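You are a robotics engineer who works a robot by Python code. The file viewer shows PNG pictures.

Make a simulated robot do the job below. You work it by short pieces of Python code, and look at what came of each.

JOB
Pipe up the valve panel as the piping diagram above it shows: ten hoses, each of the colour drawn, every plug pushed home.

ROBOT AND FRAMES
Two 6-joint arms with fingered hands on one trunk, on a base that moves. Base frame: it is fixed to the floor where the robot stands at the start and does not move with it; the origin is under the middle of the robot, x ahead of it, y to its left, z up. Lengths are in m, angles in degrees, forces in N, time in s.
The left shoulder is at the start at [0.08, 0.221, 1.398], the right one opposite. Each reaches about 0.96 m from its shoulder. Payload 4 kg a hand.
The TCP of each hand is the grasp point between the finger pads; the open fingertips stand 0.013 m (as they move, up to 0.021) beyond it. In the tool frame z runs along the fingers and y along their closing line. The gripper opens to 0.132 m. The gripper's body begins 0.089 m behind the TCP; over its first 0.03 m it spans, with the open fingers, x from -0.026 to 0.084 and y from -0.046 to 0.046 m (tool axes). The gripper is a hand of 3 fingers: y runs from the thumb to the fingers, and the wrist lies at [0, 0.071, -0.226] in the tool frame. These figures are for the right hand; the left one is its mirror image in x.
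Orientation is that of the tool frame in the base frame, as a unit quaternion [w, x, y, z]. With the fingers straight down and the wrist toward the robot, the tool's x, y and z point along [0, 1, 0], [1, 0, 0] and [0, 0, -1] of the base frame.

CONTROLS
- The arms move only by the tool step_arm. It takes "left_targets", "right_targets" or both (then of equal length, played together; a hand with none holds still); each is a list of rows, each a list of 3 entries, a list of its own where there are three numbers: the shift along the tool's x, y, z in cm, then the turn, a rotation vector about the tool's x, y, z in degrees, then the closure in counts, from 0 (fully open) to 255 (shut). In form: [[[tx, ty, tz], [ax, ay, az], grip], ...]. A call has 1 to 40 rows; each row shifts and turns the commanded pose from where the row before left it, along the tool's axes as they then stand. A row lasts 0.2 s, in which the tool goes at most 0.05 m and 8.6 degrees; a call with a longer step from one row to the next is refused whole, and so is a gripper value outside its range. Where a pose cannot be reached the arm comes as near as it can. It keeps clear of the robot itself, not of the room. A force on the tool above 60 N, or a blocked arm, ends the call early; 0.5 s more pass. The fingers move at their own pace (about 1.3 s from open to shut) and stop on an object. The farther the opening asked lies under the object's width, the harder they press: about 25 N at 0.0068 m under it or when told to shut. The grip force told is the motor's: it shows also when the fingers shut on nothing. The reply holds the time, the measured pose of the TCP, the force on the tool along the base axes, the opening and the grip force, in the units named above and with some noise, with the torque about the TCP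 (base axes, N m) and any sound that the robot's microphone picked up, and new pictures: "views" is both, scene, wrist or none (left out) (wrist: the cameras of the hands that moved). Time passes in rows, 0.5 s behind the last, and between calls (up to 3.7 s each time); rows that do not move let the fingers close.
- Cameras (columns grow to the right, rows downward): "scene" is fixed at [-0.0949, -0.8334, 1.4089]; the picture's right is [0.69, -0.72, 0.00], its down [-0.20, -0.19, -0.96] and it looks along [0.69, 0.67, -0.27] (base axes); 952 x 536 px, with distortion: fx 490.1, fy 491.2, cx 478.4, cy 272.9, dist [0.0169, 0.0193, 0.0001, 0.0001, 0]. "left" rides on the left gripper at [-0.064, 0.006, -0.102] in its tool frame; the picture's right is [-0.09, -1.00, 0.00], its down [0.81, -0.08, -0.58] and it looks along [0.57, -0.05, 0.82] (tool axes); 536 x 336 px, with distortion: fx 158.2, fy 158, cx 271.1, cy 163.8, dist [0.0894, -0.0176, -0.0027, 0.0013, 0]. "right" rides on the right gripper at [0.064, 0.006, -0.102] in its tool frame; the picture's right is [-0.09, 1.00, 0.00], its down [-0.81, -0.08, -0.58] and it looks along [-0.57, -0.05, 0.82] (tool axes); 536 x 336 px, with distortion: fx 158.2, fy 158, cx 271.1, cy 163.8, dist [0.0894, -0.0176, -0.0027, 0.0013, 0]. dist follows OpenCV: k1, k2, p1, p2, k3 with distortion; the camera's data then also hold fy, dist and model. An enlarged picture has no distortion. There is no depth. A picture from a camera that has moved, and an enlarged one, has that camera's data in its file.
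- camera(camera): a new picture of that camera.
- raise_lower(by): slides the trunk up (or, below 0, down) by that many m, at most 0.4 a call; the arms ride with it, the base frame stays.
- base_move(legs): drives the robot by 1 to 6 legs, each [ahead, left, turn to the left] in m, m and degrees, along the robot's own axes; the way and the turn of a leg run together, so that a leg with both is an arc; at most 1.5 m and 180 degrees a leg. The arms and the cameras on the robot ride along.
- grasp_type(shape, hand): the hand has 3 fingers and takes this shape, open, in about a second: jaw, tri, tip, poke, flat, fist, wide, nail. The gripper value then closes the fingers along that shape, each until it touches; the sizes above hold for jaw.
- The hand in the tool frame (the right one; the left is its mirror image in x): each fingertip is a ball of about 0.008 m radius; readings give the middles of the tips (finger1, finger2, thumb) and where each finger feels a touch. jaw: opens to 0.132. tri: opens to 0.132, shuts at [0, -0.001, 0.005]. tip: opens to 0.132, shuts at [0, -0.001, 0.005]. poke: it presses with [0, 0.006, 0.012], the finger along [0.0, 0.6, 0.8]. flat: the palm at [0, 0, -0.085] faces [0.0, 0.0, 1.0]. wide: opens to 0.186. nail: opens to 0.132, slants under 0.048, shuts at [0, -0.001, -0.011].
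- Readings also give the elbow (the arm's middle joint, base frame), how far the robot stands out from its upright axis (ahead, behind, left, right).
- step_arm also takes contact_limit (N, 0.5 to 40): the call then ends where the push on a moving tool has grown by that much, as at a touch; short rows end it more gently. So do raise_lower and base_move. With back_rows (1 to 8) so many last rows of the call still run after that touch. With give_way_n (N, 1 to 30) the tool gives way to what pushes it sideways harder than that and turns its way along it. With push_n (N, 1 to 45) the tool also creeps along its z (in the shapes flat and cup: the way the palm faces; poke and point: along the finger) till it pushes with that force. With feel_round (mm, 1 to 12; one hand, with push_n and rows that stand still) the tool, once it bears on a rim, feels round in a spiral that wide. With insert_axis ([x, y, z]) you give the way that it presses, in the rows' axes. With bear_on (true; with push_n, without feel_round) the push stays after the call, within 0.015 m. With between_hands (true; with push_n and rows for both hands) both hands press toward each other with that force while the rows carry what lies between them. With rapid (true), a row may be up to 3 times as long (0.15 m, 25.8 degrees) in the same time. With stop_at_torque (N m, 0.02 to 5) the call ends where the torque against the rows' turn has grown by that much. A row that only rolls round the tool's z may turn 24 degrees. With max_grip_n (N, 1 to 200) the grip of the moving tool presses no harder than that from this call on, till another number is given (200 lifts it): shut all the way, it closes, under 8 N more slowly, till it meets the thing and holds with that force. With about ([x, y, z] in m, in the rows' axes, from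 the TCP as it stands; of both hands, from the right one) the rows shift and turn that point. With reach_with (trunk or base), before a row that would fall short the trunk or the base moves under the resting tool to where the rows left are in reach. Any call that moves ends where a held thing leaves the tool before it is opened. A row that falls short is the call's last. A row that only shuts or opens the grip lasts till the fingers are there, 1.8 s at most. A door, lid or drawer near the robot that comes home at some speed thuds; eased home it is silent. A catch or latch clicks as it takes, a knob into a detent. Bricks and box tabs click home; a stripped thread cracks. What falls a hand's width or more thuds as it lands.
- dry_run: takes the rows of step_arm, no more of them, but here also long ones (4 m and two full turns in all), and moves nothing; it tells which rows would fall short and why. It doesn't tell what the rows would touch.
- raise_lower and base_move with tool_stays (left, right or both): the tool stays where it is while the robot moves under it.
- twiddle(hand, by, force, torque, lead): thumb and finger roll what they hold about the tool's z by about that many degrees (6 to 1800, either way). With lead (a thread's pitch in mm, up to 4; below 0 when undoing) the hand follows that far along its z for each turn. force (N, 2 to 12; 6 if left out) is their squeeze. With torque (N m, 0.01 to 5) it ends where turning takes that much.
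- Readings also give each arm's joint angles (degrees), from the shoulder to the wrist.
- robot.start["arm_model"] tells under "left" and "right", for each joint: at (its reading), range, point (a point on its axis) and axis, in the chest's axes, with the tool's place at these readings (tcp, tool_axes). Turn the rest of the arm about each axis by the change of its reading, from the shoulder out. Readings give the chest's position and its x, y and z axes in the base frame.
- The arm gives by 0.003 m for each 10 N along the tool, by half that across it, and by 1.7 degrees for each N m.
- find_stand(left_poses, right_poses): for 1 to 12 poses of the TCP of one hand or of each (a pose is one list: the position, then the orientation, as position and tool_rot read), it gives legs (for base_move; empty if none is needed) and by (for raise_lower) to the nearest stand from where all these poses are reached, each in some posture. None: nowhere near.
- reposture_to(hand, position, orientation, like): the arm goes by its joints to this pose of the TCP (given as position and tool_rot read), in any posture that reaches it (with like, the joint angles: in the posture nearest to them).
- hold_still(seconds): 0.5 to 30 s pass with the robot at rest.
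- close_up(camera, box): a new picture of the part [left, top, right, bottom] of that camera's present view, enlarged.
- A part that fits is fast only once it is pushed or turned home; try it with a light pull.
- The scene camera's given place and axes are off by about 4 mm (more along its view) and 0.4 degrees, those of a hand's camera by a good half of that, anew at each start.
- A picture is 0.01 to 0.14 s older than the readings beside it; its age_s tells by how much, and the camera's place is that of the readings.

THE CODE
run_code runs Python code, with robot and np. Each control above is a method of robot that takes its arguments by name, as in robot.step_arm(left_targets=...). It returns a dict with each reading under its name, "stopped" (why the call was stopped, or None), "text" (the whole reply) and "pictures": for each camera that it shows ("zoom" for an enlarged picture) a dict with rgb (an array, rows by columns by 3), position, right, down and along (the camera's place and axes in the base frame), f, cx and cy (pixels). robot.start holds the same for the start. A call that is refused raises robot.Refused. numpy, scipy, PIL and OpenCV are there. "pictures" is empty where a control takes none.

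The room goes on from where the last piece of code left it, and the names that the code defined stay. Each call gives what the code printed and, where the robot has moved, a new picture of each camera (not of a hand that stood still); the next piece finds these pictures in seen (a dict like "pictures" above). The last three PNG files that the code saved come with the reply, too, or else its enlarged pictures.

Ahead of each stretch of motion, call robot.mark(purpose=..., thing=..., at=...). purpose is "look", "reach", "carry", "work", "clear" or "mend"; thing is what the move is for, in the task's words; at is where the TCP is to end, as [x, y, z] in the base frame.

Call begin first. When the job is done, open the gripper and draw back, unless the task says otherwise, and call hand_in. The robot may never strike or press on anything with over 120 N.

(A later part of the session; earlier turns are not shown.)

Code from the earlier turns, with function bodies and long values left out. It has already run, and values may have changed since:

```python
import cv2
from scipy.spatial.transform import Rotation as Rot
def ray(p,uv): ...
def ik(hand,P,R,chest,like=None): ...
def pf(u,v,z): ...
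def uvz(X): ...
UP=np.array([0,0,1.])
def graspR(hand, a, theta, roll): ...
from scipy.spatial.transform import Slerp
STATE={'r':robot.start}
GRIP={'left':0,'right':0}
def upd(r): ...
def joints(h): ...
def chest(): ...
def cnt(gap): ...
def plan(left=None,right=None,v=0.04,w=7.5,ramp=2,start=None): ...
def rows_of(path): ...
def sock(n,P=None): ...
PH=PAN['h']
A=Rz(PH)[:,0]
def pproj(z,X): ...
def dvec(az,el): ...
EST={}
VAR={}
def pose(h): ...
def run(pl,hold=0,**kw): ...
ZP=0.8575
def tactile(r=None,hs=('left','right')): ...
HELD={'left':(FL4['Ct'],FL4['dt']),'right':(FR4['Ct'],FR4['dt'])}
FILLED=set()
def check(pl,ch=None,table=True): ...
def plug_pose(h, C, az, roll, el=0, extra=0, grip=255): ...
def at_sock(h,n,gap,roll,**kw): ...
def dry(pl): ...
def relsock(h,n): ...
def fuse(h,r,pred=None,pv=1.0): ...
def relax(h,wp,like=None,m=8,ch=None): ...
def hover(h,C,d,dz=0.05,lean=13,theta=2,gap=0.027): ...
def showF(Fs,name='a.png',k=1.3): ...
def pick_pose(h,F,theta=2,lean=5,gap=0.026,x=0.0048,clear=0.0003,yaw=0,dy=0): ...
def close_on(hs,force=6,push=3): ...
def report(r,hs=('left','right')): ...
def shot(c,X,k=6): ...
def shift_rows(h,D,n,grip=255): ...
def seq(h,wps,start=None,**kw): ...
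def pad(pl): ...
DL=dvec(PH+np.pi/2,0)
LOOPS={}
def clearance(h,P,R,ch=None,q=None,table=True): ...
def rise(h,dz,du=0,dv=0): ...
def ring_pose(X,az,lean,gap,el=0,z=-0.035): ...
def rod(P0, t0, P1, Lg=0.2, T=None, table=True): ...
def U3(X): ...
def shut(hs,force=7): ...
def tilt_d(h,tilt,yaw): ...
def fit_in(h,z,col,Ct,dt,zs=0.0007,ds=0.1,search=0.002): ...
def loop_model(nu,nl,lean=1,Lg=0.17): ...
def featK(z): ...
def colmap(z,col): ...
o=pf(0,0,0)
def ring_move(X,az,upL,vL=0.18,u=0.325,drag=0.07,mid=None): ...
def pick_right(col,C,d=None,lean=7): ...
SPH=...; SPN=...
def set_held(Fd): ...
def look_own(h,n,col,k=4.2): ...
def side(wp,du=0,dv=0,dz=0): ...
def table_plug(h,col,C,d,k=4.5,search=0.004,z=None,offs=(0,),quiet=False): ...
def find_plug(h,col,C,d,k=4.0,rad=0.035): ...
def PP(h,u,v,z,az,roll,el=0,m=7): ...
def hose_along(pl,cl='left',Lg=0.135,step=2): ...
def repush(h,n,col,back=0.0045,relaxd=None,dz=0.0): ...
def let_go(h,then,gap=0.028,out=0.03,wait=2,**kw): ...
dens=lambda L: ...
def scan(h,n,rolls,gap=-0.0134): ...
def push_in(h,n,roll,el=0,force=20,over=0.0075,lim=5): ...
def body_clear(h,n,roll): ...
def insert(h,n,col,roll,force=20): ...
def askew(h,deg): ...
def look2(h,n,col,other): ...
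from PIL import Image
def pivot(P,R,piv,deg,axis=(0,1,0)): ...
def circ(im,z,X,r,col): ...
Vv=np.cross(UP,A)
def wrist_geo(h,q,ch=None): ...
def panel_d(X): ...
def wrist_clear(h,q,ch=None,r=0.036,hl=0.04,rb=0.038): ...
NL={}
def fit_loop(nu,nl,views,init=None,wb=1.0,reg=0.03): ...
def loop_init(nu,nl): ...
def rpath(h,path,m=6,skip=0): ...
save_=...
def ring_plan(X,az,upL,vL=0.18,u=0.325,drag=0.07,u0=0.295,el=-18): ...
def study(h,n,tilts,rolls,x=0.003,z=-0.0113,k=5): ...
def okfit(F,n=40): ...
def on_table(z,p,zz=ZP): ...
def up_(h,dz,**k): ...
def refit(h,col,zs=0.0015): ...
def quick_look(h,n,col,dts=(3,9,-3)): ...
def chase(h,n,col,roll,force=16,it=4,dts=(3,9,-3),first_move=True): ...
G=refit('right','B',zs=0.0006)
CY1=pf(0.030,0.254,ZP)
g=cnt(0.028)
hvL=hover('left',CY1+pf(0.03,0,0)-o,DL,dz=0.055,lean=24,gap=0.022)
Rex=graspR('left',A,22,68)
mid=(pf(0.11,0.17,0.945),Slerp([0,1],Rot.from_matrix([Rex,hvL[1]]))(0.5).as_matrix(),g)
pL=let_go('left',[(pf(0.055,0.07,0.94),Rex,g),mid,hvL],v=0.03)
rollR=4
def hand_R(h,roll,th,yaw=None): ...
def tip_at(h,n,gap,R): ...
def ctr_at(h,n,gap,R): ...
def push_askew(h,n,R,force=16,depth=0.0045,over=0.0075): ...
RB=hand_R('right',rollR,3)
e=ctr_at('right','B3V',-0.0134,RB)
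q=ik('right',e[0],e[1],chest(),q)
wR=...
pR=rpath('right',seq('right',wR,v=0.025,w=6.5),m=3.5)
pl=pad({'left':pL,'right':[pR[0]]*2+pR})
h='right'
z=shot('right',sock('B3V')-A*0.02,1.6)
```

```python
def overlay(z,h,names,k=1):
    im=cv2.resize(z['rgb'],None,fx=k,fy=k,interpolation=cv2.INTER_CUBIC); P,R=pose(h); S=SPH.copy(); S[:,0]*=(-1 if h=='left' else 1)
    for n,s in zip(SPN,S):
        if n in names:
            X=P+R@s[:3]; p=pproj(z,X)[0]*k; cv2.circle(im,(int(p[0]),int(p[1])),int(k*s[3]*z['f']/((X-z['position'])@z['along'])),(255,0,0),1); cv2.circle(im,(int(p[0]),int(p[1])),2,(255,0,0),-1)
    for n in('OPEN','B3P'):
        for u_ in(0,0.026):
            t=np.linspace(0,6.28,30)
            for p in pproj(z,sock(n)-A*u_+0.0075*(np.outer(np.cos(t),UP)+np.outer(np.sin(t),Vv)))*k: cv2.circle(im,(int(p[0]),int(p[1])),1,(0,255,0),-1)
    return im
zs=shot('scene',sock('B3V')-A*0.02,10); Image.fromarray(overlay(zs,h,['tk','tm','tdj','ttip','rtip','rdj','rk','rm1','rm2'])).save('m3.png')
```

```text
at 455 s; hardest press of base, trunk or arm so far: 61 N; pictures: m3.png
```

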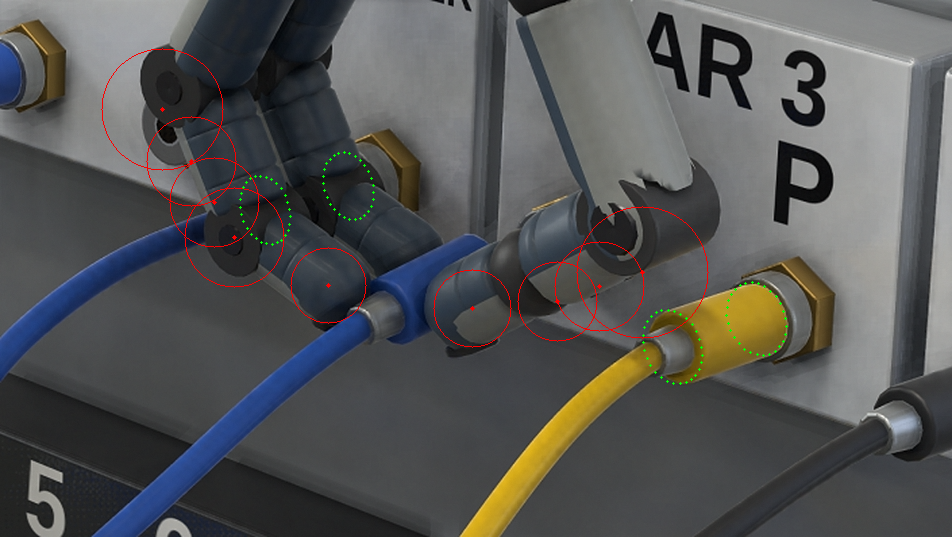

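```python
P,R=pose(h)
def in_plane(z,p,x):
    o_,v=ray(z,np.array(p,float)); ot=R.T@(o_-P); vt=R.T@v; return ot+vt*(x-ot[0])/vt[0]
for nm,p,x in(('tk',(617,229),0.011),('tkmid',(660,213),0),('tdj',(532,272),0),('ttip',(468,305),0),('rk',(170,87),0.021),('rdj',(232,240),0.020),('rtip',(330,283),0.012)): print(nm,(in_plane(zs,p,x)*1000).round(1))
print(STATE['r']['right_fingertips'])
```

```text
tk [ 11.  -57.4 -46.9]
tkmid [  0.  -59.1 -47.7]
tdj [  0.  -29.1 -25. ]
ttip [  0.  -13.4 -12.3]
rk [ 21.   51.7 -45.7]
rdj [ 20.   33.5 -16.8]
rtip [ 12.   13.2 -11.7]
[[0.0127, 0.0135, -0.0109], [-0.0118, 0.0136, -0.0111], [0.0, -0.0135, -0.012]]
at 455 s; hardest press of base, trunk or arm so far: 61 N; pictures: none, as the robot has not moved
```

```python
SPH_OLD=SPH.copy()
def sets(n,y,z,r): i=SPN.index(n); SPH[i,1:]=[y,z,r]
sets('tk',-0.058,-0.046,0.012); sets('tm',-0.044,-0.035,0.0105); sets('tdj',-0.030,-0.0245,0.0095)
for a in'rf':
    sets(a+'dj',0.036,-0.016,0.0095); sets(a+'m1',0.043,-0.024,0.0095); sets(a+'m2',0.049,-0.033,0.0095); sets(a+'k',0.056,-0.043,0.012); sets(a+'d',0.025,-0.013,0.008)
for ro in(0,4,8,12):
    R_=hand_R(h,ro,0); a=tip_at(h,'B3V',-0.0045,R_); print(ro,[c for c in clearance(h,a[0],R_) if c[1]!='sB3V' and c[2] not in('wrist','flange2')][:3])
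RB=hand_R(h,8,0); F=quick_look(h,'B3V','B',(0,-4,4))
if F['good']:
    tgt=tip_at(h,'B3V',0.005,RB); p=plan(right=[tgt],v=0.008,w=5,ramp=0)
    if dry(p):
        robot.mark(purpose='work',thing='plug into socket BAR 3 V',at=ctr_at(h,'B3V',-0.0134,RB)[0].round(3).tolist())
        r=upd(robot.step_arm(right_targets=rows_of(p[h]))); EST[h]=tgt[:2]; print(r[h+'_contact_force'])
        F2=quick_look(h,'B3V','B',(0,-4,4)); ok=False
        if F2['good'] and np.abs(F2['e'][1:]).max()<3 and np.linalg.norm(r[h+'_contact_force'])<3: ok=push_askew(h,'B3V',RB)
        z=shot(h,sock('B3V')-A*0.013,4.2); showF([F,F2,dict(im=cv2.resize(z['rgb'][:,120:417],(340,380)))],'m2.png'); print(ok)
```

```text
0 [(0.5, 'pOPEN', 'fm1'), (6.9, 'pB3P', 'tm'), (7.3, 'loopOPEN', 'rm1')]
4 [(3.1, 'pOPEN', 'fm1'), (3.4, 'pB3P', 'tm'), (9.7, 'loopOPEN', 'rm1')]
8 [(-0.0, 'pB3P', 'tm'), (5.7, 'pOPEN', 'fdj'), (6.9, 'loopB3P', 'tm')]
12 [(-3.5, 'pB3P', 'tm'), (4.0, 'loopB3P', 'tm'), (7.2, 'pOPEN', 'fdj')]
right anchor [-0.  0. -0.] [-5.4  0.7 -9.5] tilt -7.0 yaw -3.6 rms 0.37 [55] dev 0.1
right B3V tip u,v,z mm [7.2 0.3 2.9] az -2.5 el 9.9
[-0.3, -0.2, 0.8]
right anchor [ 0.4 -1.3  0.4] [-5.3  0.7 -9.6] tilt -7.2 yaw -3.7 rms 0.43 [53] dev 0.2
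right B3V tip u,v,z mm [ 4.6 -1.3  0.5] az -1.1 el 7.1
457.2 None [-2.3 -0.1  0.2] 0.0099
458.5 None [-3.   0.  -0.3] 0.0099 lat 0.0032980959876503435
t 459.9 stopped None chest z 1.5834 ['heard: snap', 'hardest press of base, trunk or arm so far: 61 N']
  right uvz [ 0.018  -0.1389  1.0643] F [-14.0, 1.5, 0.3] M [0.0, -0.14, 0.01] gap 0.0091 gf 16.2 q [-21, 24, 0, 79, -33, -110, -82]
  right gf 16.2 gap 0.0091 touch [[0.008, 0.0083, -0.0119], [-0.0105, 0.0068, -0.0106], [-0.0011, -0.0052, -0.0117]]
right B3V tip u,v,z mm [-13.7   0.8  -1. ] az -0.0 el -0.0
True
at 460 s; hardest press of base, trunk or arm so far: 61 N; pictures: scene, right, m2.png
```

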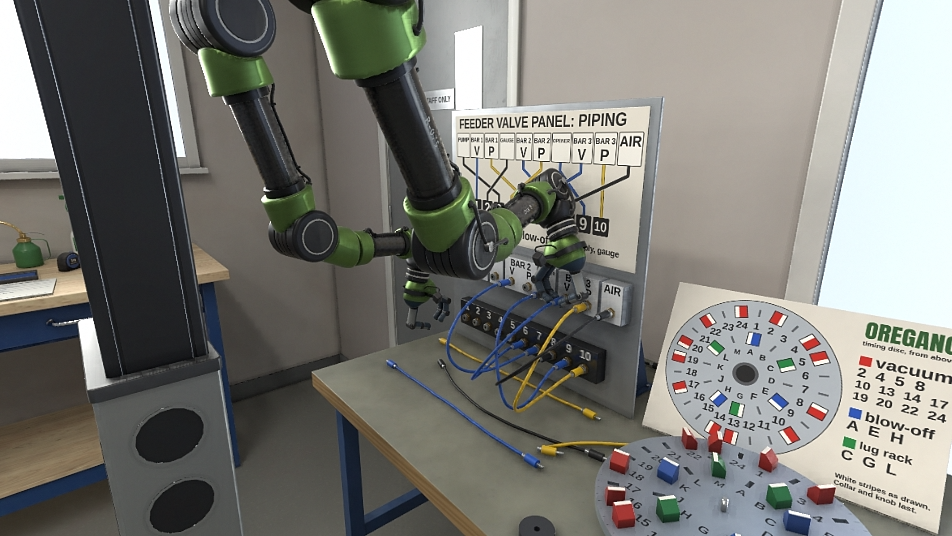

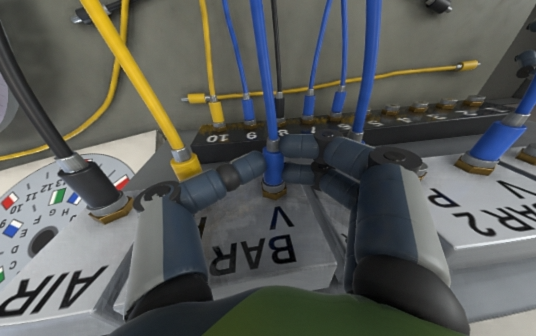

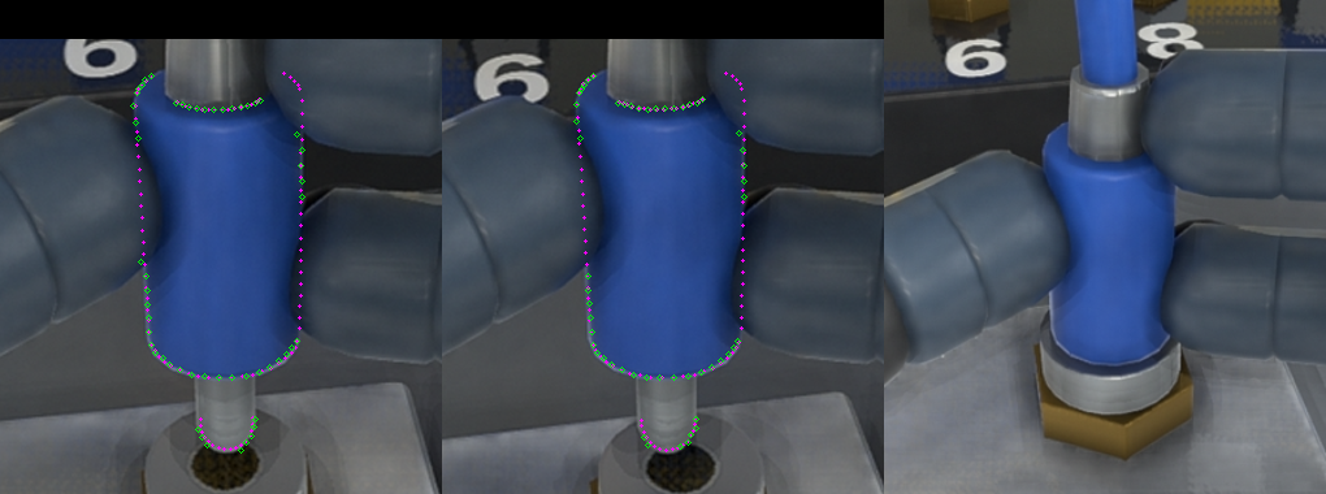

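```python
Fl=find_plug('left','Y',CY1,DL); showF([Fl],'m1.png')
zsc=shot('scene',pf(0.12,-0.2,0.93),2.6); save_(zsc,'m2.png',1)
zr=robot.camera(camera='right')['pictures']['right']; save_(zr,'m3.png',2)
for ln in(18,21,24):
    e=pick_pose('left',Fl,theta=2,lean=ln,gap=0.021,x=0.000); q=ik('left',e[0],e[1],chest(),joints('left')); S0=SPH.copy(); SPH[:]=SPH_OLD; c0=[c for c in clearance('left',e[0],e[1],q=q) if c[2] not in('wrist','flange2')][:4]; SPH[:]=S0
    print(ln,uvz(e[0]),(e[1].T@(Fl['C']-e[0])*1000).round(1),q.round(0),c0,[c for c in clearance('left',e[0],e[1],q=q) if c[2] not in('wrist','flange2')][:3],wrist_clear('left',q)[:2])
```

```text
left table plug [0.0317 0.2492 0.8574] az 91.2 moved [-0.3 -2.  -0.1] tool [-4.5  3.6 63.7] [87] rms 0.41
18 [0.0303 0.2493 0.8543] [-0.  -0.3 -3.4] [ 11.  27.   0.  39.  -5. -87.  -7.] [(-4.5, 'lowblock', 'rk'), (3.2, 'table', 'ttip'), (10.8, 'plate', 'rk'), (17.6, 's1', 'rp')] [(-4.5, 'lowblock', 'rk'), (3.2, 'table', 'ttip'), (17.6, 's1', 'rp')] [(np.float64(0.0), 'sPUMP', 'wcyl'), (np.float64(1.0), 'sB1V', 'wcyl')]
21 [0.0305 0.2493 0.8552] [-0.  -0.3 -2.5] [ 11.  23.   0.  45.  -5. -87.  -7.] [(-5.9, 'lowblock', 'rk'), (3.2, 'table', 'ttip'), (13.7, 'plate', 'rk'), (18.4, 's1', 'rp')] [(-2.7, 'lowblock', 'rk'), (3.2, 'table', 'ttip'), (18.4, 's1', 'rp')] [(np.float64(5.9), 'sB1V', 'wcyl'), (np.float64(10.3), 'sPUMP', 'wcyl')]
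24 [0.0307 0.2492 0.8562] [-0.  -0.3 -1.5] [ 11.  20.   0.  49.  -4. -85.  -8.] [(-6.0, 'lowblock', 'rk'), (1.4, 'table', 'tk'), (16.9, 'plate', 'rk'), (19.6, 's1', 'rp')] [(-0.0, 'lowblock', 'rk'), (3.2, 'table', 'ttip'), (18.8, 's1', 'rk')] [(np.float64(16.8), 'sB1V', 'wcyl'), (np.float64(22.7), 'sPUMP', 'wcyl')]
at 460 s; hardest press of base, trunk or arm so far: 61 N; pictures: m1.png, m2.png, m3.png
```

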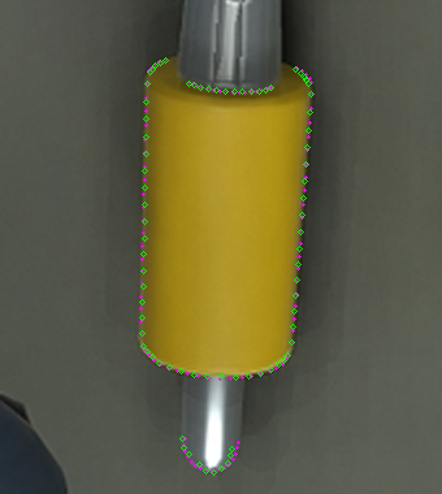

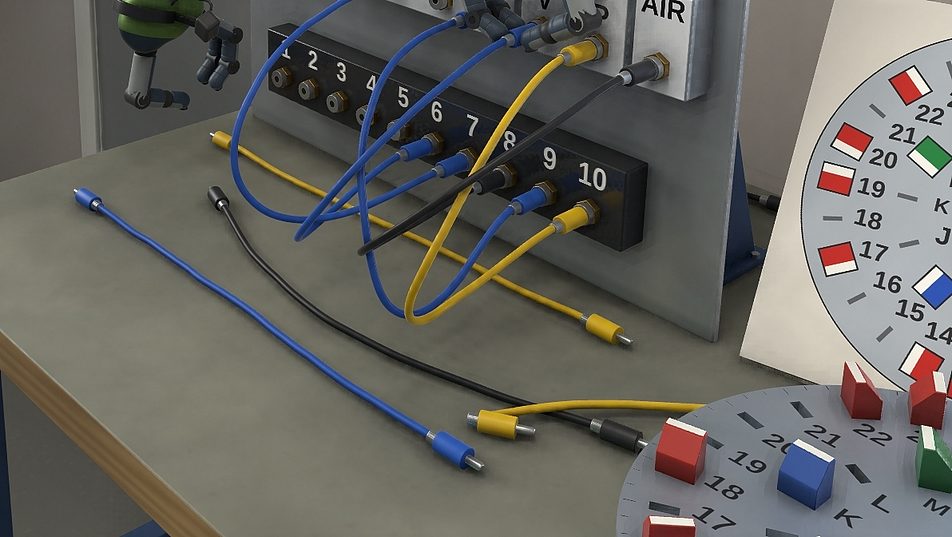

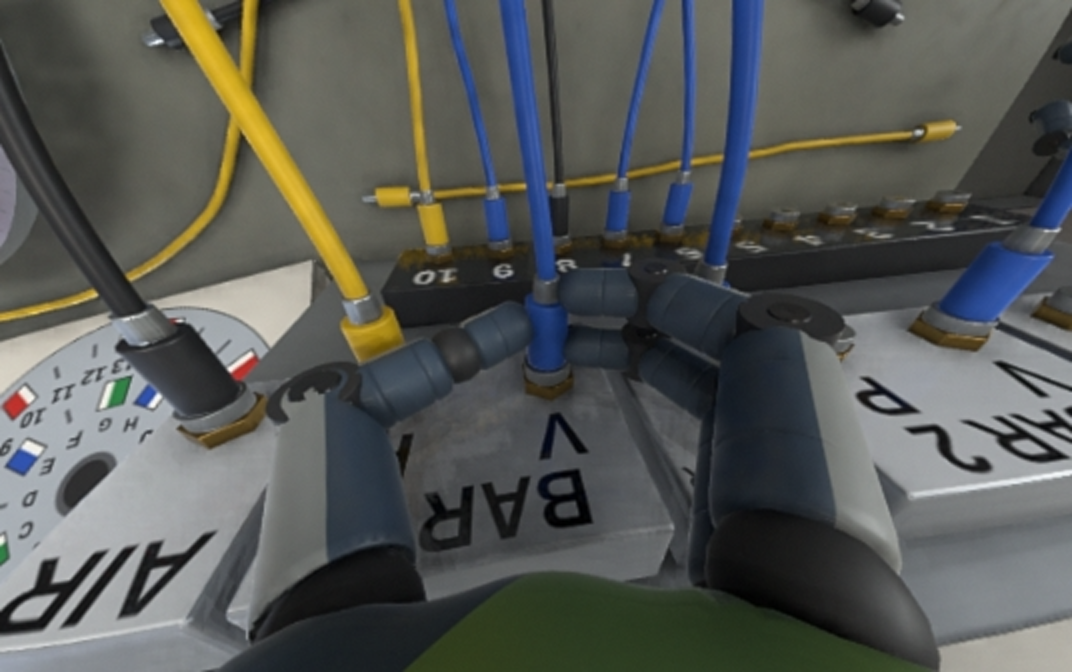

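```python
LOOPS['B3V']=dens(fit_loop('B3V','6',[(zsc,[(402,153),(375,172),(345,197),(315,225),(298,238),(310,215),(350,175),(400,125),(450,80),(505,41)])],init=loop_init('B3V','6')))
LOOPS['B2V']=dens(fit_loop('B2V','7',[(zsc,[(437,170),(400,191),(350,211),(305,220),(268,212),(242,185),(234,145),(244,100),(270,55),(305,22),(345,0)])],init=NL['B2V']) if False else NL['B2V'])
e=pick_pose('left',Fl,theta=2,lean=24,gap=0.021,x=-0.0025,yaw=7,clear=0.0006)
pL=seq('left',[(e[0]+pf(0.012,0.002,0.025)-o,e[1],e[2]),(e[0]+pf(0.001,0,0.011)-o,e[1],e[2]),e],v=0.012,ramp=1)
waitR=relax('right',ring_pose(pf(0.28,-0.01,1.09),-52,35,0.045,el=-5),m=8)
midR=relax('right',(pf(0.12,-0.11,1.13),Slerp([0,1],Rot.from_matrix([pose('right')[1],waitR[1]]))(0.35).as_matrix(),cnt(0.03)),m=7)
pR=rpath('right',let_go('right',[midR,waitR],v=0.035,gap=0.019,w=6.5,out=0.028),m=4,skip=3)
pl=pad({'left':pL,'right':pR}); check(pl,table=False)
for i in range(len(pL)):
    P,R,_=pL[i]; q=ik('left',P,R,chest(),joints('left')); print(i,uvz(P),[c for c in clearance('left',P,R,q=q) if c[2] not in('wrist','flange2')][:3],float(wrist_clear('left',q)[0][0]))
print(dry(pl))
```

```text
B3V cost 36.7 apex [ 0.198 -0.1    0.961] lowest [ 0.13  -0.03   0.908] v range -0.144 -0.019
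left rows 19 min margin 16 at 0 jump 4 end q [ 11.  21.   0.  49.  -2. -86.  -1.] clear [(-0.0, 'sPUMP', 'wrist', 7), (4.2, 'lowblock', 'rk', 7), (10.5, 'sB1V', 'wrist', 7), (12.3, 'upblock', 'wrist', 7)]
right rows 19 min margin 4 at 4 jump 10 end q [ -48.  -13.    0.  120.    6. -105.   12.] clear [(-3.2, 'pB3V', 'rtip', 0), (-3.1, 'sB3V', 'ftip', 0), (-1.4, 'plate', 'wrist', 0), (1.5, 'loopB3V', 'rtip', 2)]
hands apart 0.230
0 [0.0613 0.2516 0.914 ] [(30.1, 'lowblock', 'rk'), (38.3, 's1', 'rm1'), (57.8, 'plate', 'rk')] 60.8
1 [0.059  0.2519 0.909 ] [(27.7, 'lowblock', 'rk'), (36.0, 's1', 'rm1'), (55.1, 'plate', 'rk')] 57.7
2 [0.0539 0.2526 0.8991] [(22.9, 'lowblock', 'rk'), (32.6, 's1', 'rm1'), (46.1, 'table', 'ttip')] 51.6
3 [0.0484 0.2532 0.8895] [(18.0, 'lowblock', 'rk'), (29.5, 's1', 'rk'), (36.6, 'table', 'ttip')] 43.9
4 [0.0424 0.2538 0.8802] [(13.5, 'lowblock', 'rk'), (26.9, 's1', 'rk'), (27.3, 'table', 'ttip')] 34.0
5 [0.0347 0.2524 0.8723] [(6.9, 'lowblock', 'rk'), (19.4, 'table', 'ttip'), (22.9, 's1', 'rk')] 23.8
6 [0.0315 0.2518 0.862 ] [(4.3, 'lowblock', 'rk'), (9.1, 'table', 'ttip'), (23.3, 's1', 'rk')] 17.5
7 [0.0312 0.2518 0.8565] [(3.5, 'table', 'ttip'), (4.2, 'lowblock', 'rk'), (23.6, 's1', 'rp')] 15.9
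True
at 460 s; hardest press of base, trunk or arm so far: 61 N; pictures: scene
```

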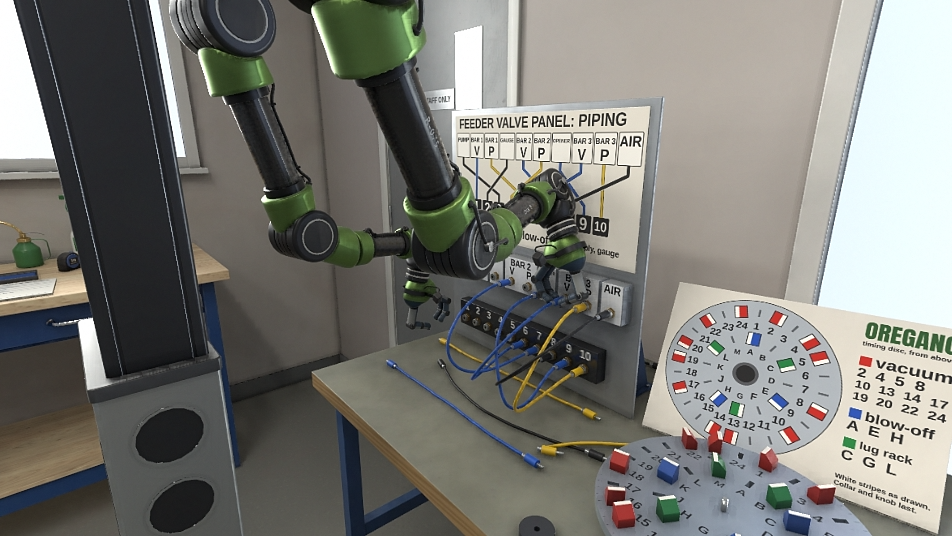

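```python
pl['left']=[(a,b,cnt(0.023)) for a,b,c in pl['left']]
robot.mark(purpose='reach',thing='yellow hose, left plug',at=e[0].round(3).tolist())
r=run(pl); G=table_plug('left','Y',Fl['C'],Fl['d'],search=0.003); showF([G],'m2.png')
zr=shot('right',pf(0.14,-0.33,ZP),3); save_(zr,'m3.png',2)
```

```text
t 464.2 stopped None chest z 1.5842 ['hardest press of base, trunk or arm so far: 61 N']
  left uvz [0.0319 0.2517 0.8567] F [0.3, 0.0, 2.5] M [-0.04, 0.04, -0.01] gap 0.0226 gf 0.0 q [11, 19, 0, 51, -2, -86, -1]
  right uvz [0.2688 0.0036 1.0621] F [0.2, -0.6, -0.6] M [0.01, -0.01, 0.0] gap 0.0439 gf 0.0 q [-49, -14, 0, 121, 6, -105, 13]
  err left [-0.7 -0.   0.2] mm 0.26 deg
  err right [-3.1 -0.4  0.7] mm 0.09 deg
left table plug [0.0321 0.2487 0.8573] az 91.3 moved [-0.5 -0.5 -0.1] tool [-2.9 -0.3 -1. ] [87] rms 0.74
at 464 s; hardest press of base, trunk or arm so far: 61 N; pictures: scene, right, left, m2.png, m3.png
```

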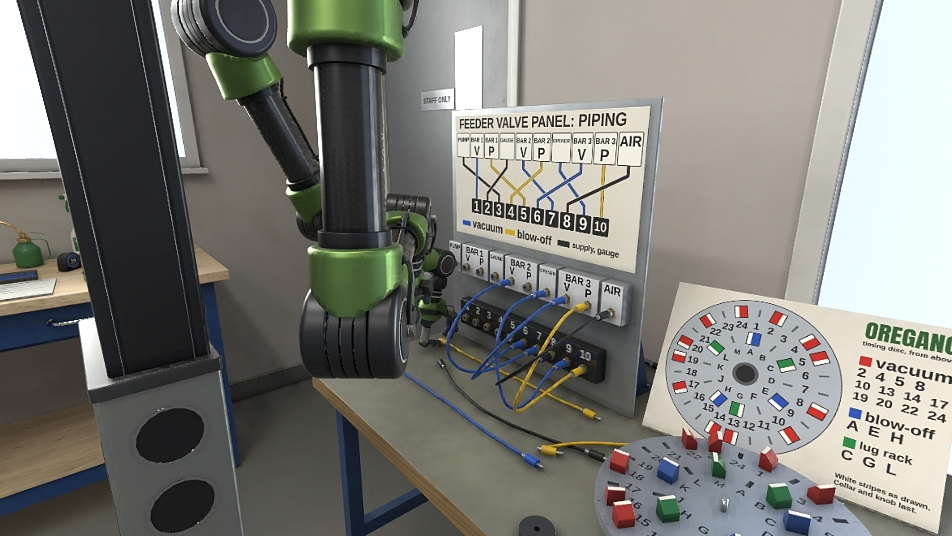

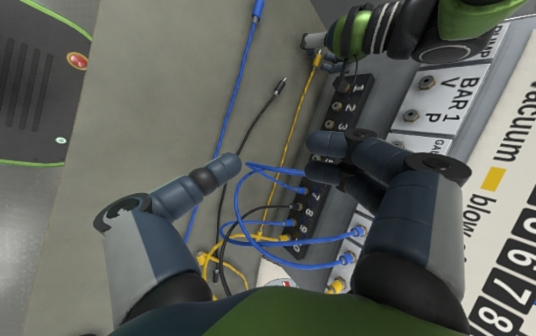

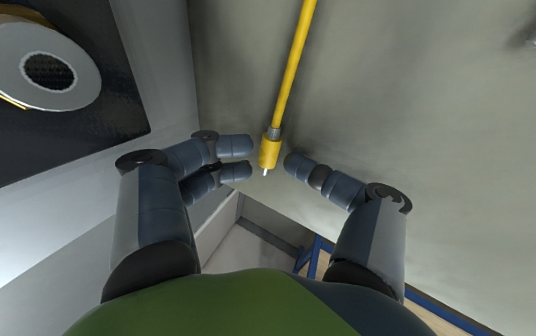

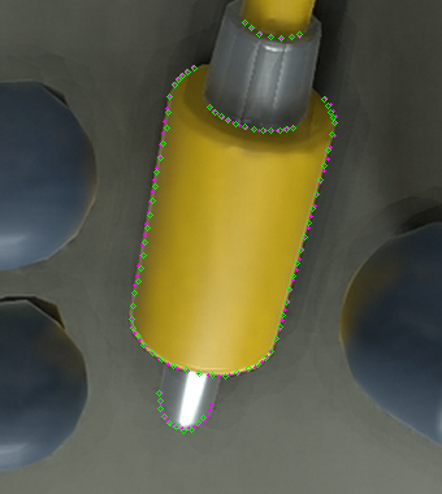

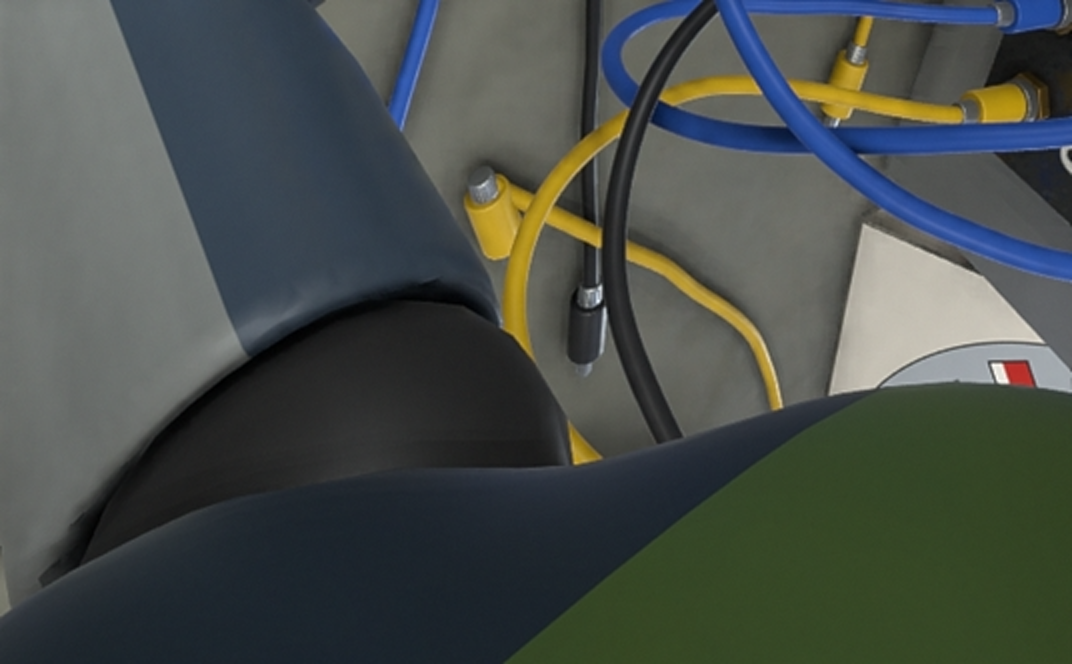

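```python
h='left'; P,R=pose(h)
robot.mark(purpose='carry',thing='yellow hose plug, away from the panel',at=pf(0.11,0.262,0.851).round(3).tolist())
r=upd(robot.step_arm(left_targets=[[[0,0,0],[0,0,0],255]]+shift_rows(h,[0,0,-0.001],1),max_grip_n=3)); GRIP[h]=255; EST[h]=(P+[0,0,-0.001],R); tactile(hs=[h]); print(r['left_contact_force'])
if 0.004<r['left_finger_gap']<0.018:
    def dragpose(u,v,ln,az,gap=0.012): e=pick_pose(h,dict(C=pf(u,v,ZP),d=dvec(PH+np.radians(az),0)),theta=2,lean=ln,gap=gap,x=-0.0028,clear=0.0008); return (e[0],e[1],255)
    pl=plan(left=[dragpose(0.05,0.25,21,99),dragpose(0.08,0.255,14,102),dragpose(0.11,0.262,7,104)],v=0.012,ramp=1); check(pl)
    if dry(pl):
        r=run(pl); tactile(hs=[h]); G=table_plug('left','Y',pf(0.11,0.262,ZP),dvec(PH+np.radians(104),0),search=0.004); showF([G],'m2.png')
```

```text
left gf 2.8 gap 0.006 touch [[-0.007, 0.0066, -0.0041], [0.0093, 0.0069, -0.0034], [-0.0018, -0.0062, -0.0056]]
[0.8, -0.4, 3.5]
left rows 8 min margin 14 at 8 jump 3 end q [  14.   21.    0.   47.   -2. -101.    1.] clear [(-0.4, 'sPUMP', 'wrist', 0), (2.1, 'table', 'ttip', 2), (4.4, 'lowblock', 'rk', 0), (10.2, 'sB1V', 'wrist', 0)]
hands apart 0.231
t 467.8 stopped None chest z 1.5835 ['hardest press of base, trunk or arm so far: 61 N']
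  left uvz [0.1052 0.2645 0.8561] F [6.0, -2.5, 12.7] M [0.03, -0.03, 0.01] gap 0.007 gf 3.1 q [14, 19, 0, 50, -2, -102, 0]
  err left [ 4.3 -1.2  5.4] mm 0.35 deg
  left gf 3.1 gap 0.007 touch [[-0.0101, 0.0061, -0.0049], [0.0079, 0.006, -0.0046], [0.0006, -0.0062, -0.0057]]
left table plug [0.1049 0.2608 0.8575] az 101.4 moved [ 5.  -1.8 -0. ] tool [-3.6 -0.4 -1.5] [56] rms 0.44
at 468 s; hardest press of base, trunk or arm so far: 61 N; pictures: scene, left, m2.png
```

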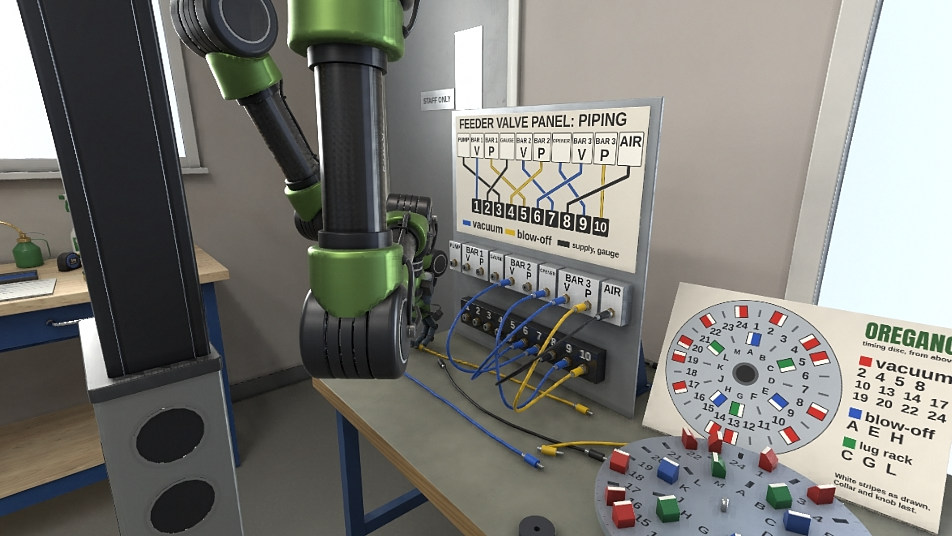

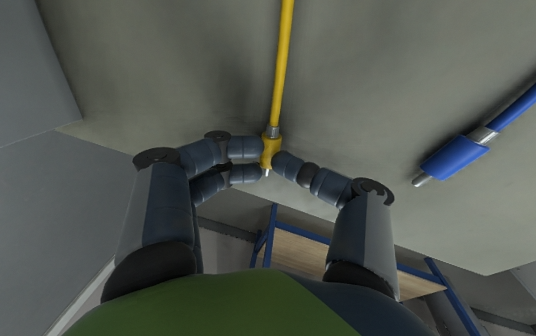

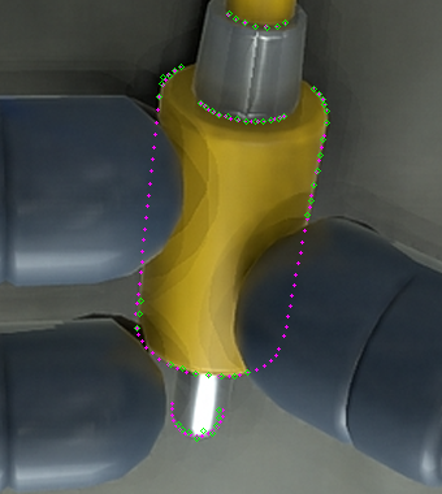

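```python
Pc,Rc,_=pl['left'][-1]; P,R=pose(h); e=pick_pose(h,G,theta=2,lean=6,gap=0.023,x=0.002)
q=ik(h,e[0],e[1],chest(),joints(h)); print(wrist_clear(h,q)[:2],q.round(0))
path=[(Pc,Rc,255),(P,R,255),(P+[0,0,0.0005],R,e[2]),((P+e[0])/2+[0,0,0.001],e[1],e[2]),e]
robot.mark(purpose='reach',thing='yellow hose, left plug',at=e[0].round(3).tolist())
r=run({h:path}); G2=table_plug(h,'Y',G['C'],G['d'],search=0.003); showF([G2],'m2.png')
if okfit(G2) and abs(G2['Ct'][0]-0.002)<0.002 and abs(G2['Ct'][1])<0.0035:
    r=close_on([h],5,3); HELD[h]=(np.array([G2['Ct'][0],0,-0.007]),np.array([np.cos(0.03),0,0.03])); G3=refit(h,'Y'); showF([G2,G3],'m2.png')
```

```text
[(np.float64(15.1), 'sPUMP', 'wcyl'), (np.float64(25.8), 'upblock', 'wcyl')] [  13.   23.    0.   44.   -3. -101.   -1.]
t 469.9 stopped None chest z 1.584 ['hardest press of base, trunk or arm so far: 61 N']
  left uvz [0.1034 0.2593 0.8508] F [0.1, 0.3, 0.8] M [0.02, 0.02, -0.03] gap 0.0232 gf 0.0 q [13, 22, 0, 46, -3, -102, -1]
  err left [0.2 0.1 0.3] mm 0.22 deg
left table plug [0.1046 0.2604 0.8574] az 104.3 moved [ 0.2 -0.4 -0.1] tool [ 1.6 -0.3 -6.5] [85] rms 0.60
t 471.2 stopped None chest z 1.5839 ['left_mean force: [0.32, -0.12, 0.82]', 'right_mean force: [0.16, -0.06, -0.22]', 'hardest press of base, trunk or arm so far: 61 N']
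  left uvz [0.1036 0.2588 0.8501] F [-0.3, -0.5, 1.1] M [-0.02, 0.0, -0.01] gap 0.0109 gf 5.1 q [13, 22, 0, 46, -3, -101, -1]
  left gf 5.1 gap 0.0109 touch [[-0.0097, 0.0073, -0.0102], [0.0108, 0.0064, -0.0087], [0.0002, -0.0064, -0.0111]]
left [ 3.  -0.3 -6.1] tilt 1.7 yaw -2.4 rms 0.36 [61]
at 471 s; hardest press of base, trunk or arm so far: 61 N; pictures: scene, left, m2.png
```

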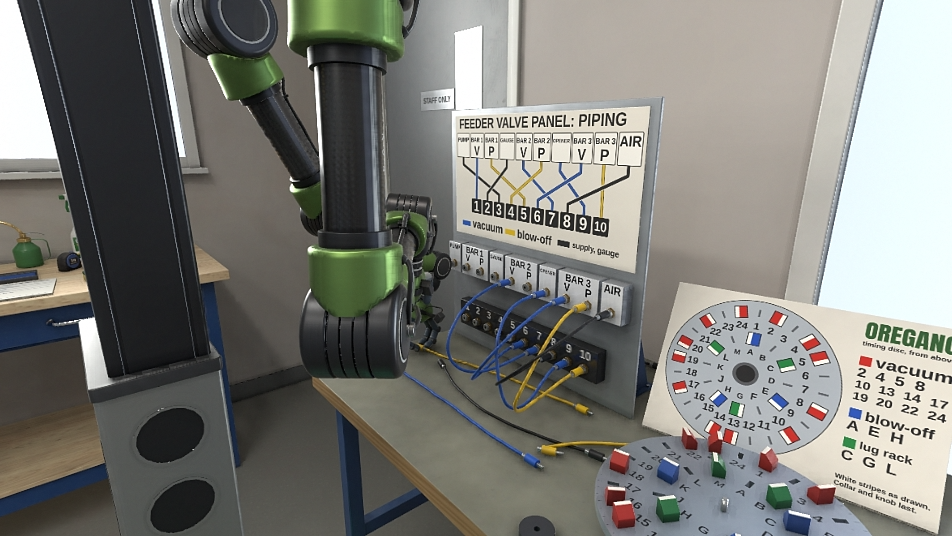

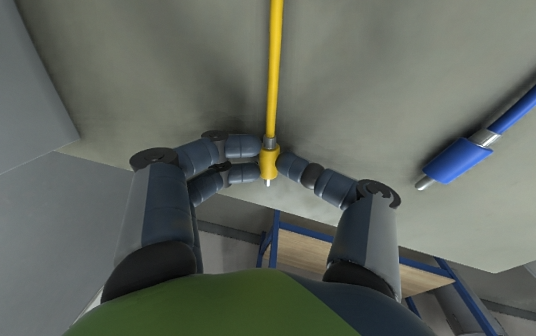

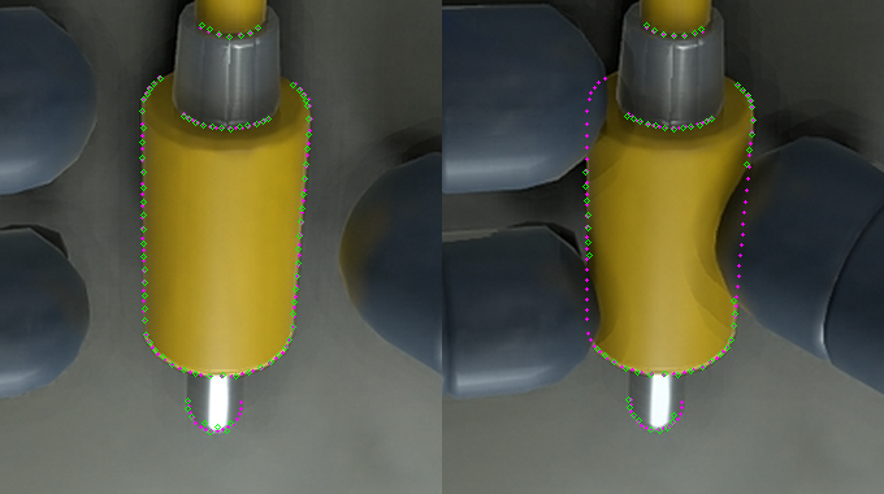

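```python
upL=plug_pose('left',pf(0.345,0.27,1.0),116,36,el=24)
wl=[rise('left',0.025,du=0.004,dv=0.003),plug_pose('left',pf(0.15,0.275,0.935),107,17,el=12),plug_pose('left',pf(0.26,0.28,0.98),112,28,el=20),upL]
hv=ring_pose(pf(0.285,0.065,1.0),-60,24,0.055,el=-14,z=-0.032)
pL=seq('left',wl,v=0.025); pR=seq('right',[hv],v=0.012,w=4); pl=pad({'left':pL,'right':[pR[0]]*max(0,len(pL)-len(pR))+pR}); check(pl,table=False)
if dry(pl):
    robot.mark(purpose='carry',thing='yellow hose out from under the loops',at=upL[0].round(3).tolist())
    r=run(pl); tactile(hs=['left'])
    za=shot('right',pf(0.26,0.08,0.9),1.0); zb=shot('scene',pf(0.22,0.05,0.92),3.0)
    save_(za,'m1.png'); save_(zb,'m2.png',1); G=refit('left','Y')
```

```text
left rows 15 min margin 2 at 6 jump 12 end q [  -1.  -35.    0.  121.  -22. -102.   25.] clear [(-2.8, 'sPUMP', 'wrist', 0), (10.7, 'upblock', 'wrist', 0), (20.2, 'sB1V', 'wrist', 0), (39.2, 'plate', 'wrist', 0)]
right rows 15 min margin 9 at 6 jump 3 end q [ -51.    2.    0.   93.   19. -104.   22.] clear [(63.2, 'loopB2V', 'fdj', 9), (142.1, 'loopOPEN', 'ftip', 0), (147.9, 'loopB3V', 'ftip', 6), (186.0, 'loopAIR', 'tk', 0)]
hands apart 0.042
t 472.9 stopped stopped in row 7 (left hand): the held thing left the tool; the commanded pose is now the measured one chest z 1.583 ['hardest press of base, trunk or arm so far: 61 N', 'stopped in row 7 (left hand): the held thing left the tool; the commanded pose is now the measured one']
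  left uvz [0.1355 0.2723 0.9168] F [0.7, 0.7, 0.3] M [0.0, -0.01, -0.01] gap 0.0 gf 4.3 q [11, 6, 0, 80, -10, -112, 4]
  right uvz [0.2667 0.0089 1.0568] F [0.4, 0.2, 0.2] M [0.02, 0.0, 0.0] gap 0.0479 gf 0.0 q [-49, -12, 0, 120, 7, -105, 14]
  err left [204.8 -20.8 -77.6] mm 25.31 deg
  err right [  3.1 -69.5  85.2] mm 18.08 deg
  left gf 4.3 gap 0.0 touch None
left [ 3.  -0.3 -6.1] tilt 1.7 yaw -2.4 rms 99.00 [0]
at 473 s; hardest press of base, trunk or arm so far: 61 N; pictures: scene, right, left, m1.png, m2.png
```

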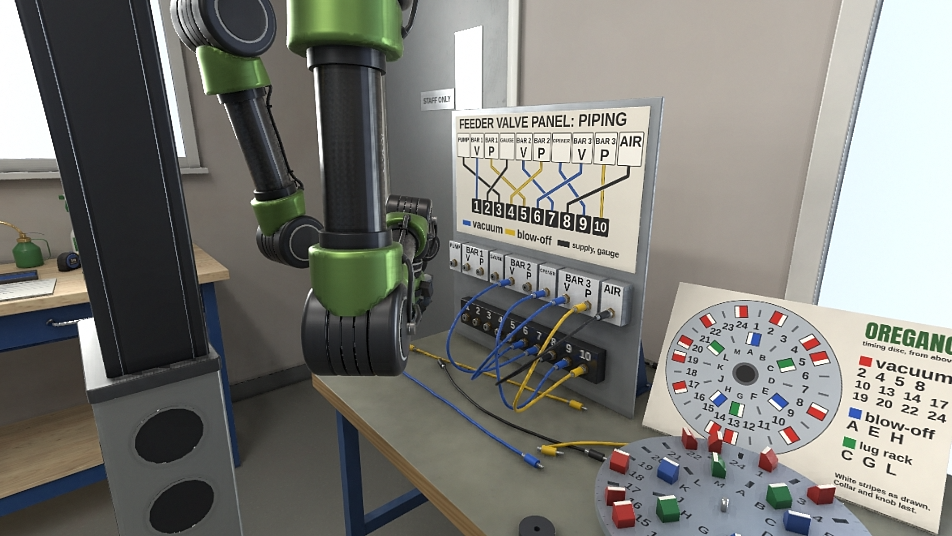

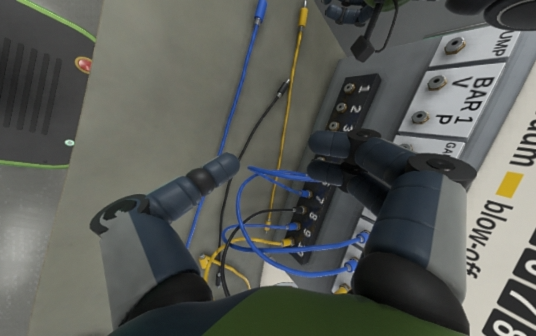

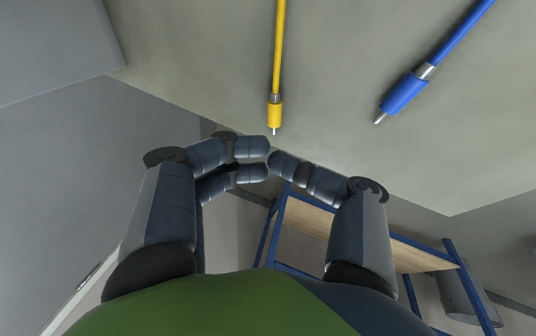

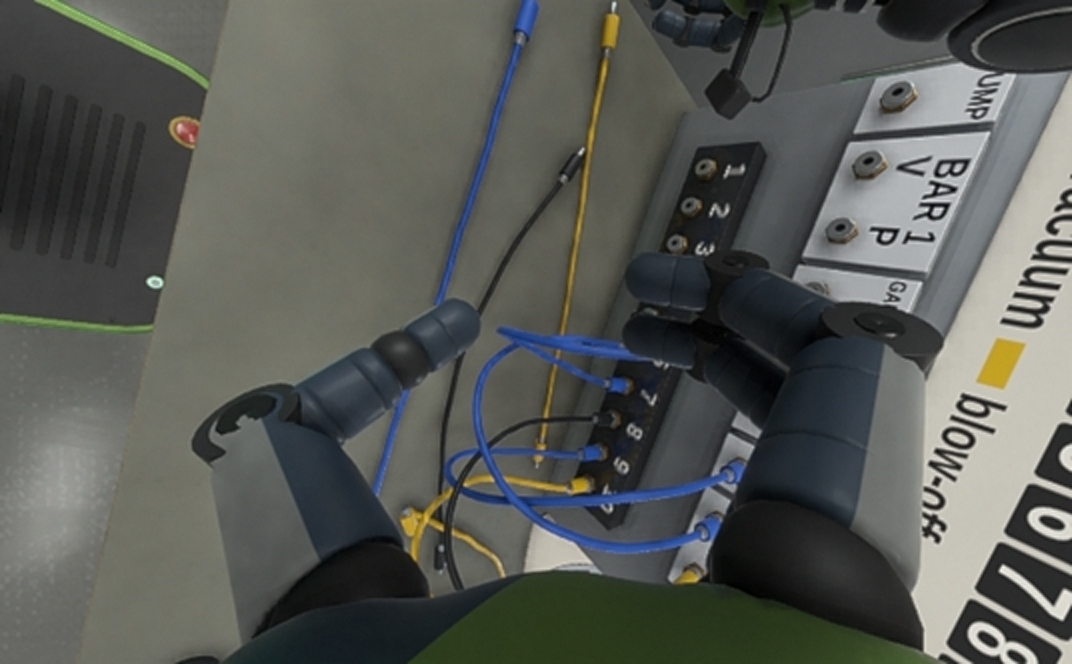

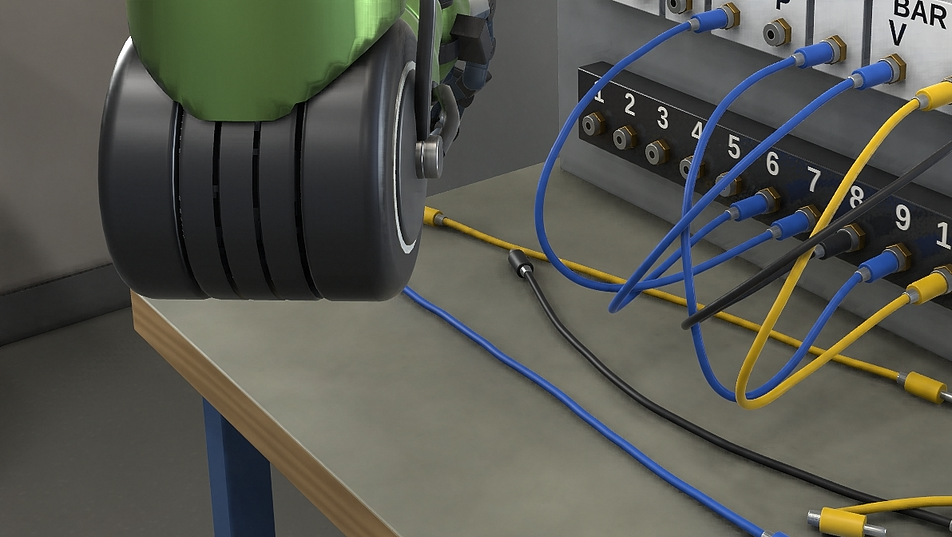

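```python
GRIP['left']=255
Fl=find_plug('left','Y',pf(0.122,0.268,ZP),dvec(PH+np.radians(103),0)); showF([Fl],'m2.png')
for ln,th in((6,2),(3,1),(1,1),(0,0)):
    e=pick_pose('left',Fl,theta=th,lean=ln,gap=0.022,x=0.002); q=ik('left',e[0],e[1],chest(),joints('left')); print(ln,uvz(e[0]),(e[1].T@(Fl['C']-e[0])*1000).round(1),q.round(0),wrist_clear('left',q)[:1])
print(STATE['r']['left_fingertips'],STATE['r']['right_fingertips'],STATE['r']['right_finger_gap'])
```

```text
left table plug [0.1251 0.2741 0.8574] az 105.4 moved [ 0.4 -3.  -0.1] tool [-12.8  -4.2  58.8] [83] rms 0.63
6 [0.1237 0.2727 0.8505] [ 2.  -0.3 -6.9] [  16.   19.    0.   51.   -2. -103.    0.] [(np.float64(31.0), 'sPUMP', 'wcyl')]
3 [0.124  0.2725 0.8494] [ 2.  -0.3 -8. ] [  16.   22.    0.   45.   -1. -104.   -0.] [(np.float64(20.5), 'sPUMP', 'wcyl')]
1 [0.1242 0.2725 0.8487] [ 2.  -0.3 -8.7] [  16.   24.    0.   41.   -1. -104.   -0.] [(np.float64(13.1), 'sPUMP', 'wcyl')]
0 [0.1243 0.2723 0.8483] [ 2.  -0.3 -9.1] [  17.   26.    0.   38.   -1. -104.   -1.] [(np.float64(10.3), 'sPUMP', 'wcyl')]
[[-0.0129, 0.0073, -0.0116], [0.0117, 0.0068, -0.0107], [-0.0002, -0.0079, -0.0119]] [[0.012, 0.0316, -0.0103], [-0.012, 0.0323, -0.01], [-0.0005, -0.0335, -0.0121]] 0.0479
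at 473 s; hardest press of base, trunk or arm so far: 61 N; pictures: m2.png
```

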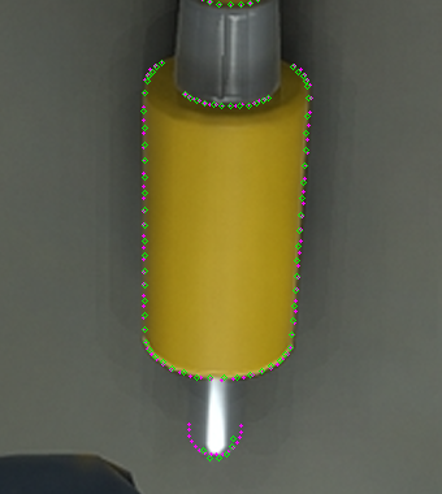

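```python
def close_press(hs,force=6,push=3):
    r=upd(robot.step_arm(**{h+'_targets':[[[0,0,0],[0,0,0],GRIP[h]]]*2+[[[0,0,0],[0,0,0],255]]*2 for h in hs},push_n=push,max_grip_n=force))
    for h in hs: GRIP[h]=255; fuse(h,r,EST[h][0]-[0,0,0.0006],VAR[h]+0.0006**2)
    report(r,hs); tactile(hs=hs); return r
h='left'; e=pick_pose(h,Fl,theta=1,lean=1.5,gap=0.022,x=0.0012); P,R=pose(h)
pl=plan(left=[(e[0]+pf(0.004,0,0.03)-o,Slerp([0,1],Rot.from_matrix([R,e[1]]))(0.7).as_matrix(),e[2]),(e[0]+[0,0,0.012],e[1],e[2]),e],v=0.014,ramp=1); pl['left']=rpath(h,pl['left'],m=3); check(pl)
pl['left']=[pl['left'][0]]+[(a,b,e[2]) for a,b,c in pl['left'][1:]]
print([float(wrist_clear(h,ik(h,a,b,chest(),joints(h)))[0][0]) for a,b,c in pl['left']])
if dry(pl):
    robot.mark(purpose='mend',thing='yellow hose, left plug taken again',at=e[0].round(3).tolist())
    run(pl); G2=table_plug(h,'Y',Fl['C'],Fl['d'],search=0.003); showF([G2],'m2.png')
    if okfit(G2) and abs(G2['Ct'][0]-0.0012)<0.002 and abs(G2['Ct'][1])<0.0035:
        r=close_press([h],6,3.5); HELD[h]=(np.array([G2['Ct'][0],0,-0.009]),np.array([np.cos(0.02),0,0.02])); G3=refit(h,'Y'); showF([G2,G3],'m2.png')
```

```text
left rows 6 min margin 3 at 0 jump 9 end q [  16.   24.    0.   42.   -1. -104.   -1.] clear [(2.0, 'table', 'rtip', 6), (7.8, 'sPUMP', 'wrist', 6), (16.6, 'upblock', 'wrist', 5), (43.8, 'sB1V', 'wrist', 6)]
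hands apart 0.185
[82.4, 75.6, 62.0, 42.7, 24.2, 15.0, 15.1]
t 474.7 stopped None chest z 1.5837 ['hardest press of base, trunk or arm so far: 61 N']
  left uvz [0.1251 0.2734 0.8495] F [0.1, 0.1, 0.9] M [0.03, 0.01, -0.04] gap 0.0215 gf 0.0 q [17, 22, 0, 44, -1, -104, -1]
  err left [-0.7  0.2  0.6] mm 0.36 deg
left table plug [0.1254 0.2743 0.8573] az 105.5 moved [-0.2  0.2 -0.1] tool [ 1.   0.2 -7.8] [86] rms 0.74
t 476.4 stopped None chest z 1.5836 ['left_mean force: [-0.74, 0.04, 1.93]', 'right_mean force: [0.15, 0.03, -0.18]', 'hardest press of base, trunk or arm so far: 61 N']
  left uvz [0.1254 0.2733 0.8484] F [-1.1, 0.5, 1.8] M [0.0, 0.03, 0.0] gap 0.0109 gf 5.8 q [17, 22, 0, 44, -1, -104, -1]
  left gf 5.8 gap 0.0109 touch [[-0.0109, 0.0065, -0.0114], [0.0111, 0.0062, -0.0113], [-0.0007, -0.0082, -0.0099]]
left [ 2.2 -0.5 -7.5] tilt -0.2 yaw -0.9 rms 0.37 [59]
at 476 s; hardest press of base, trunk or arm so far: 61 N; pictures: scene, left, m2.png
```

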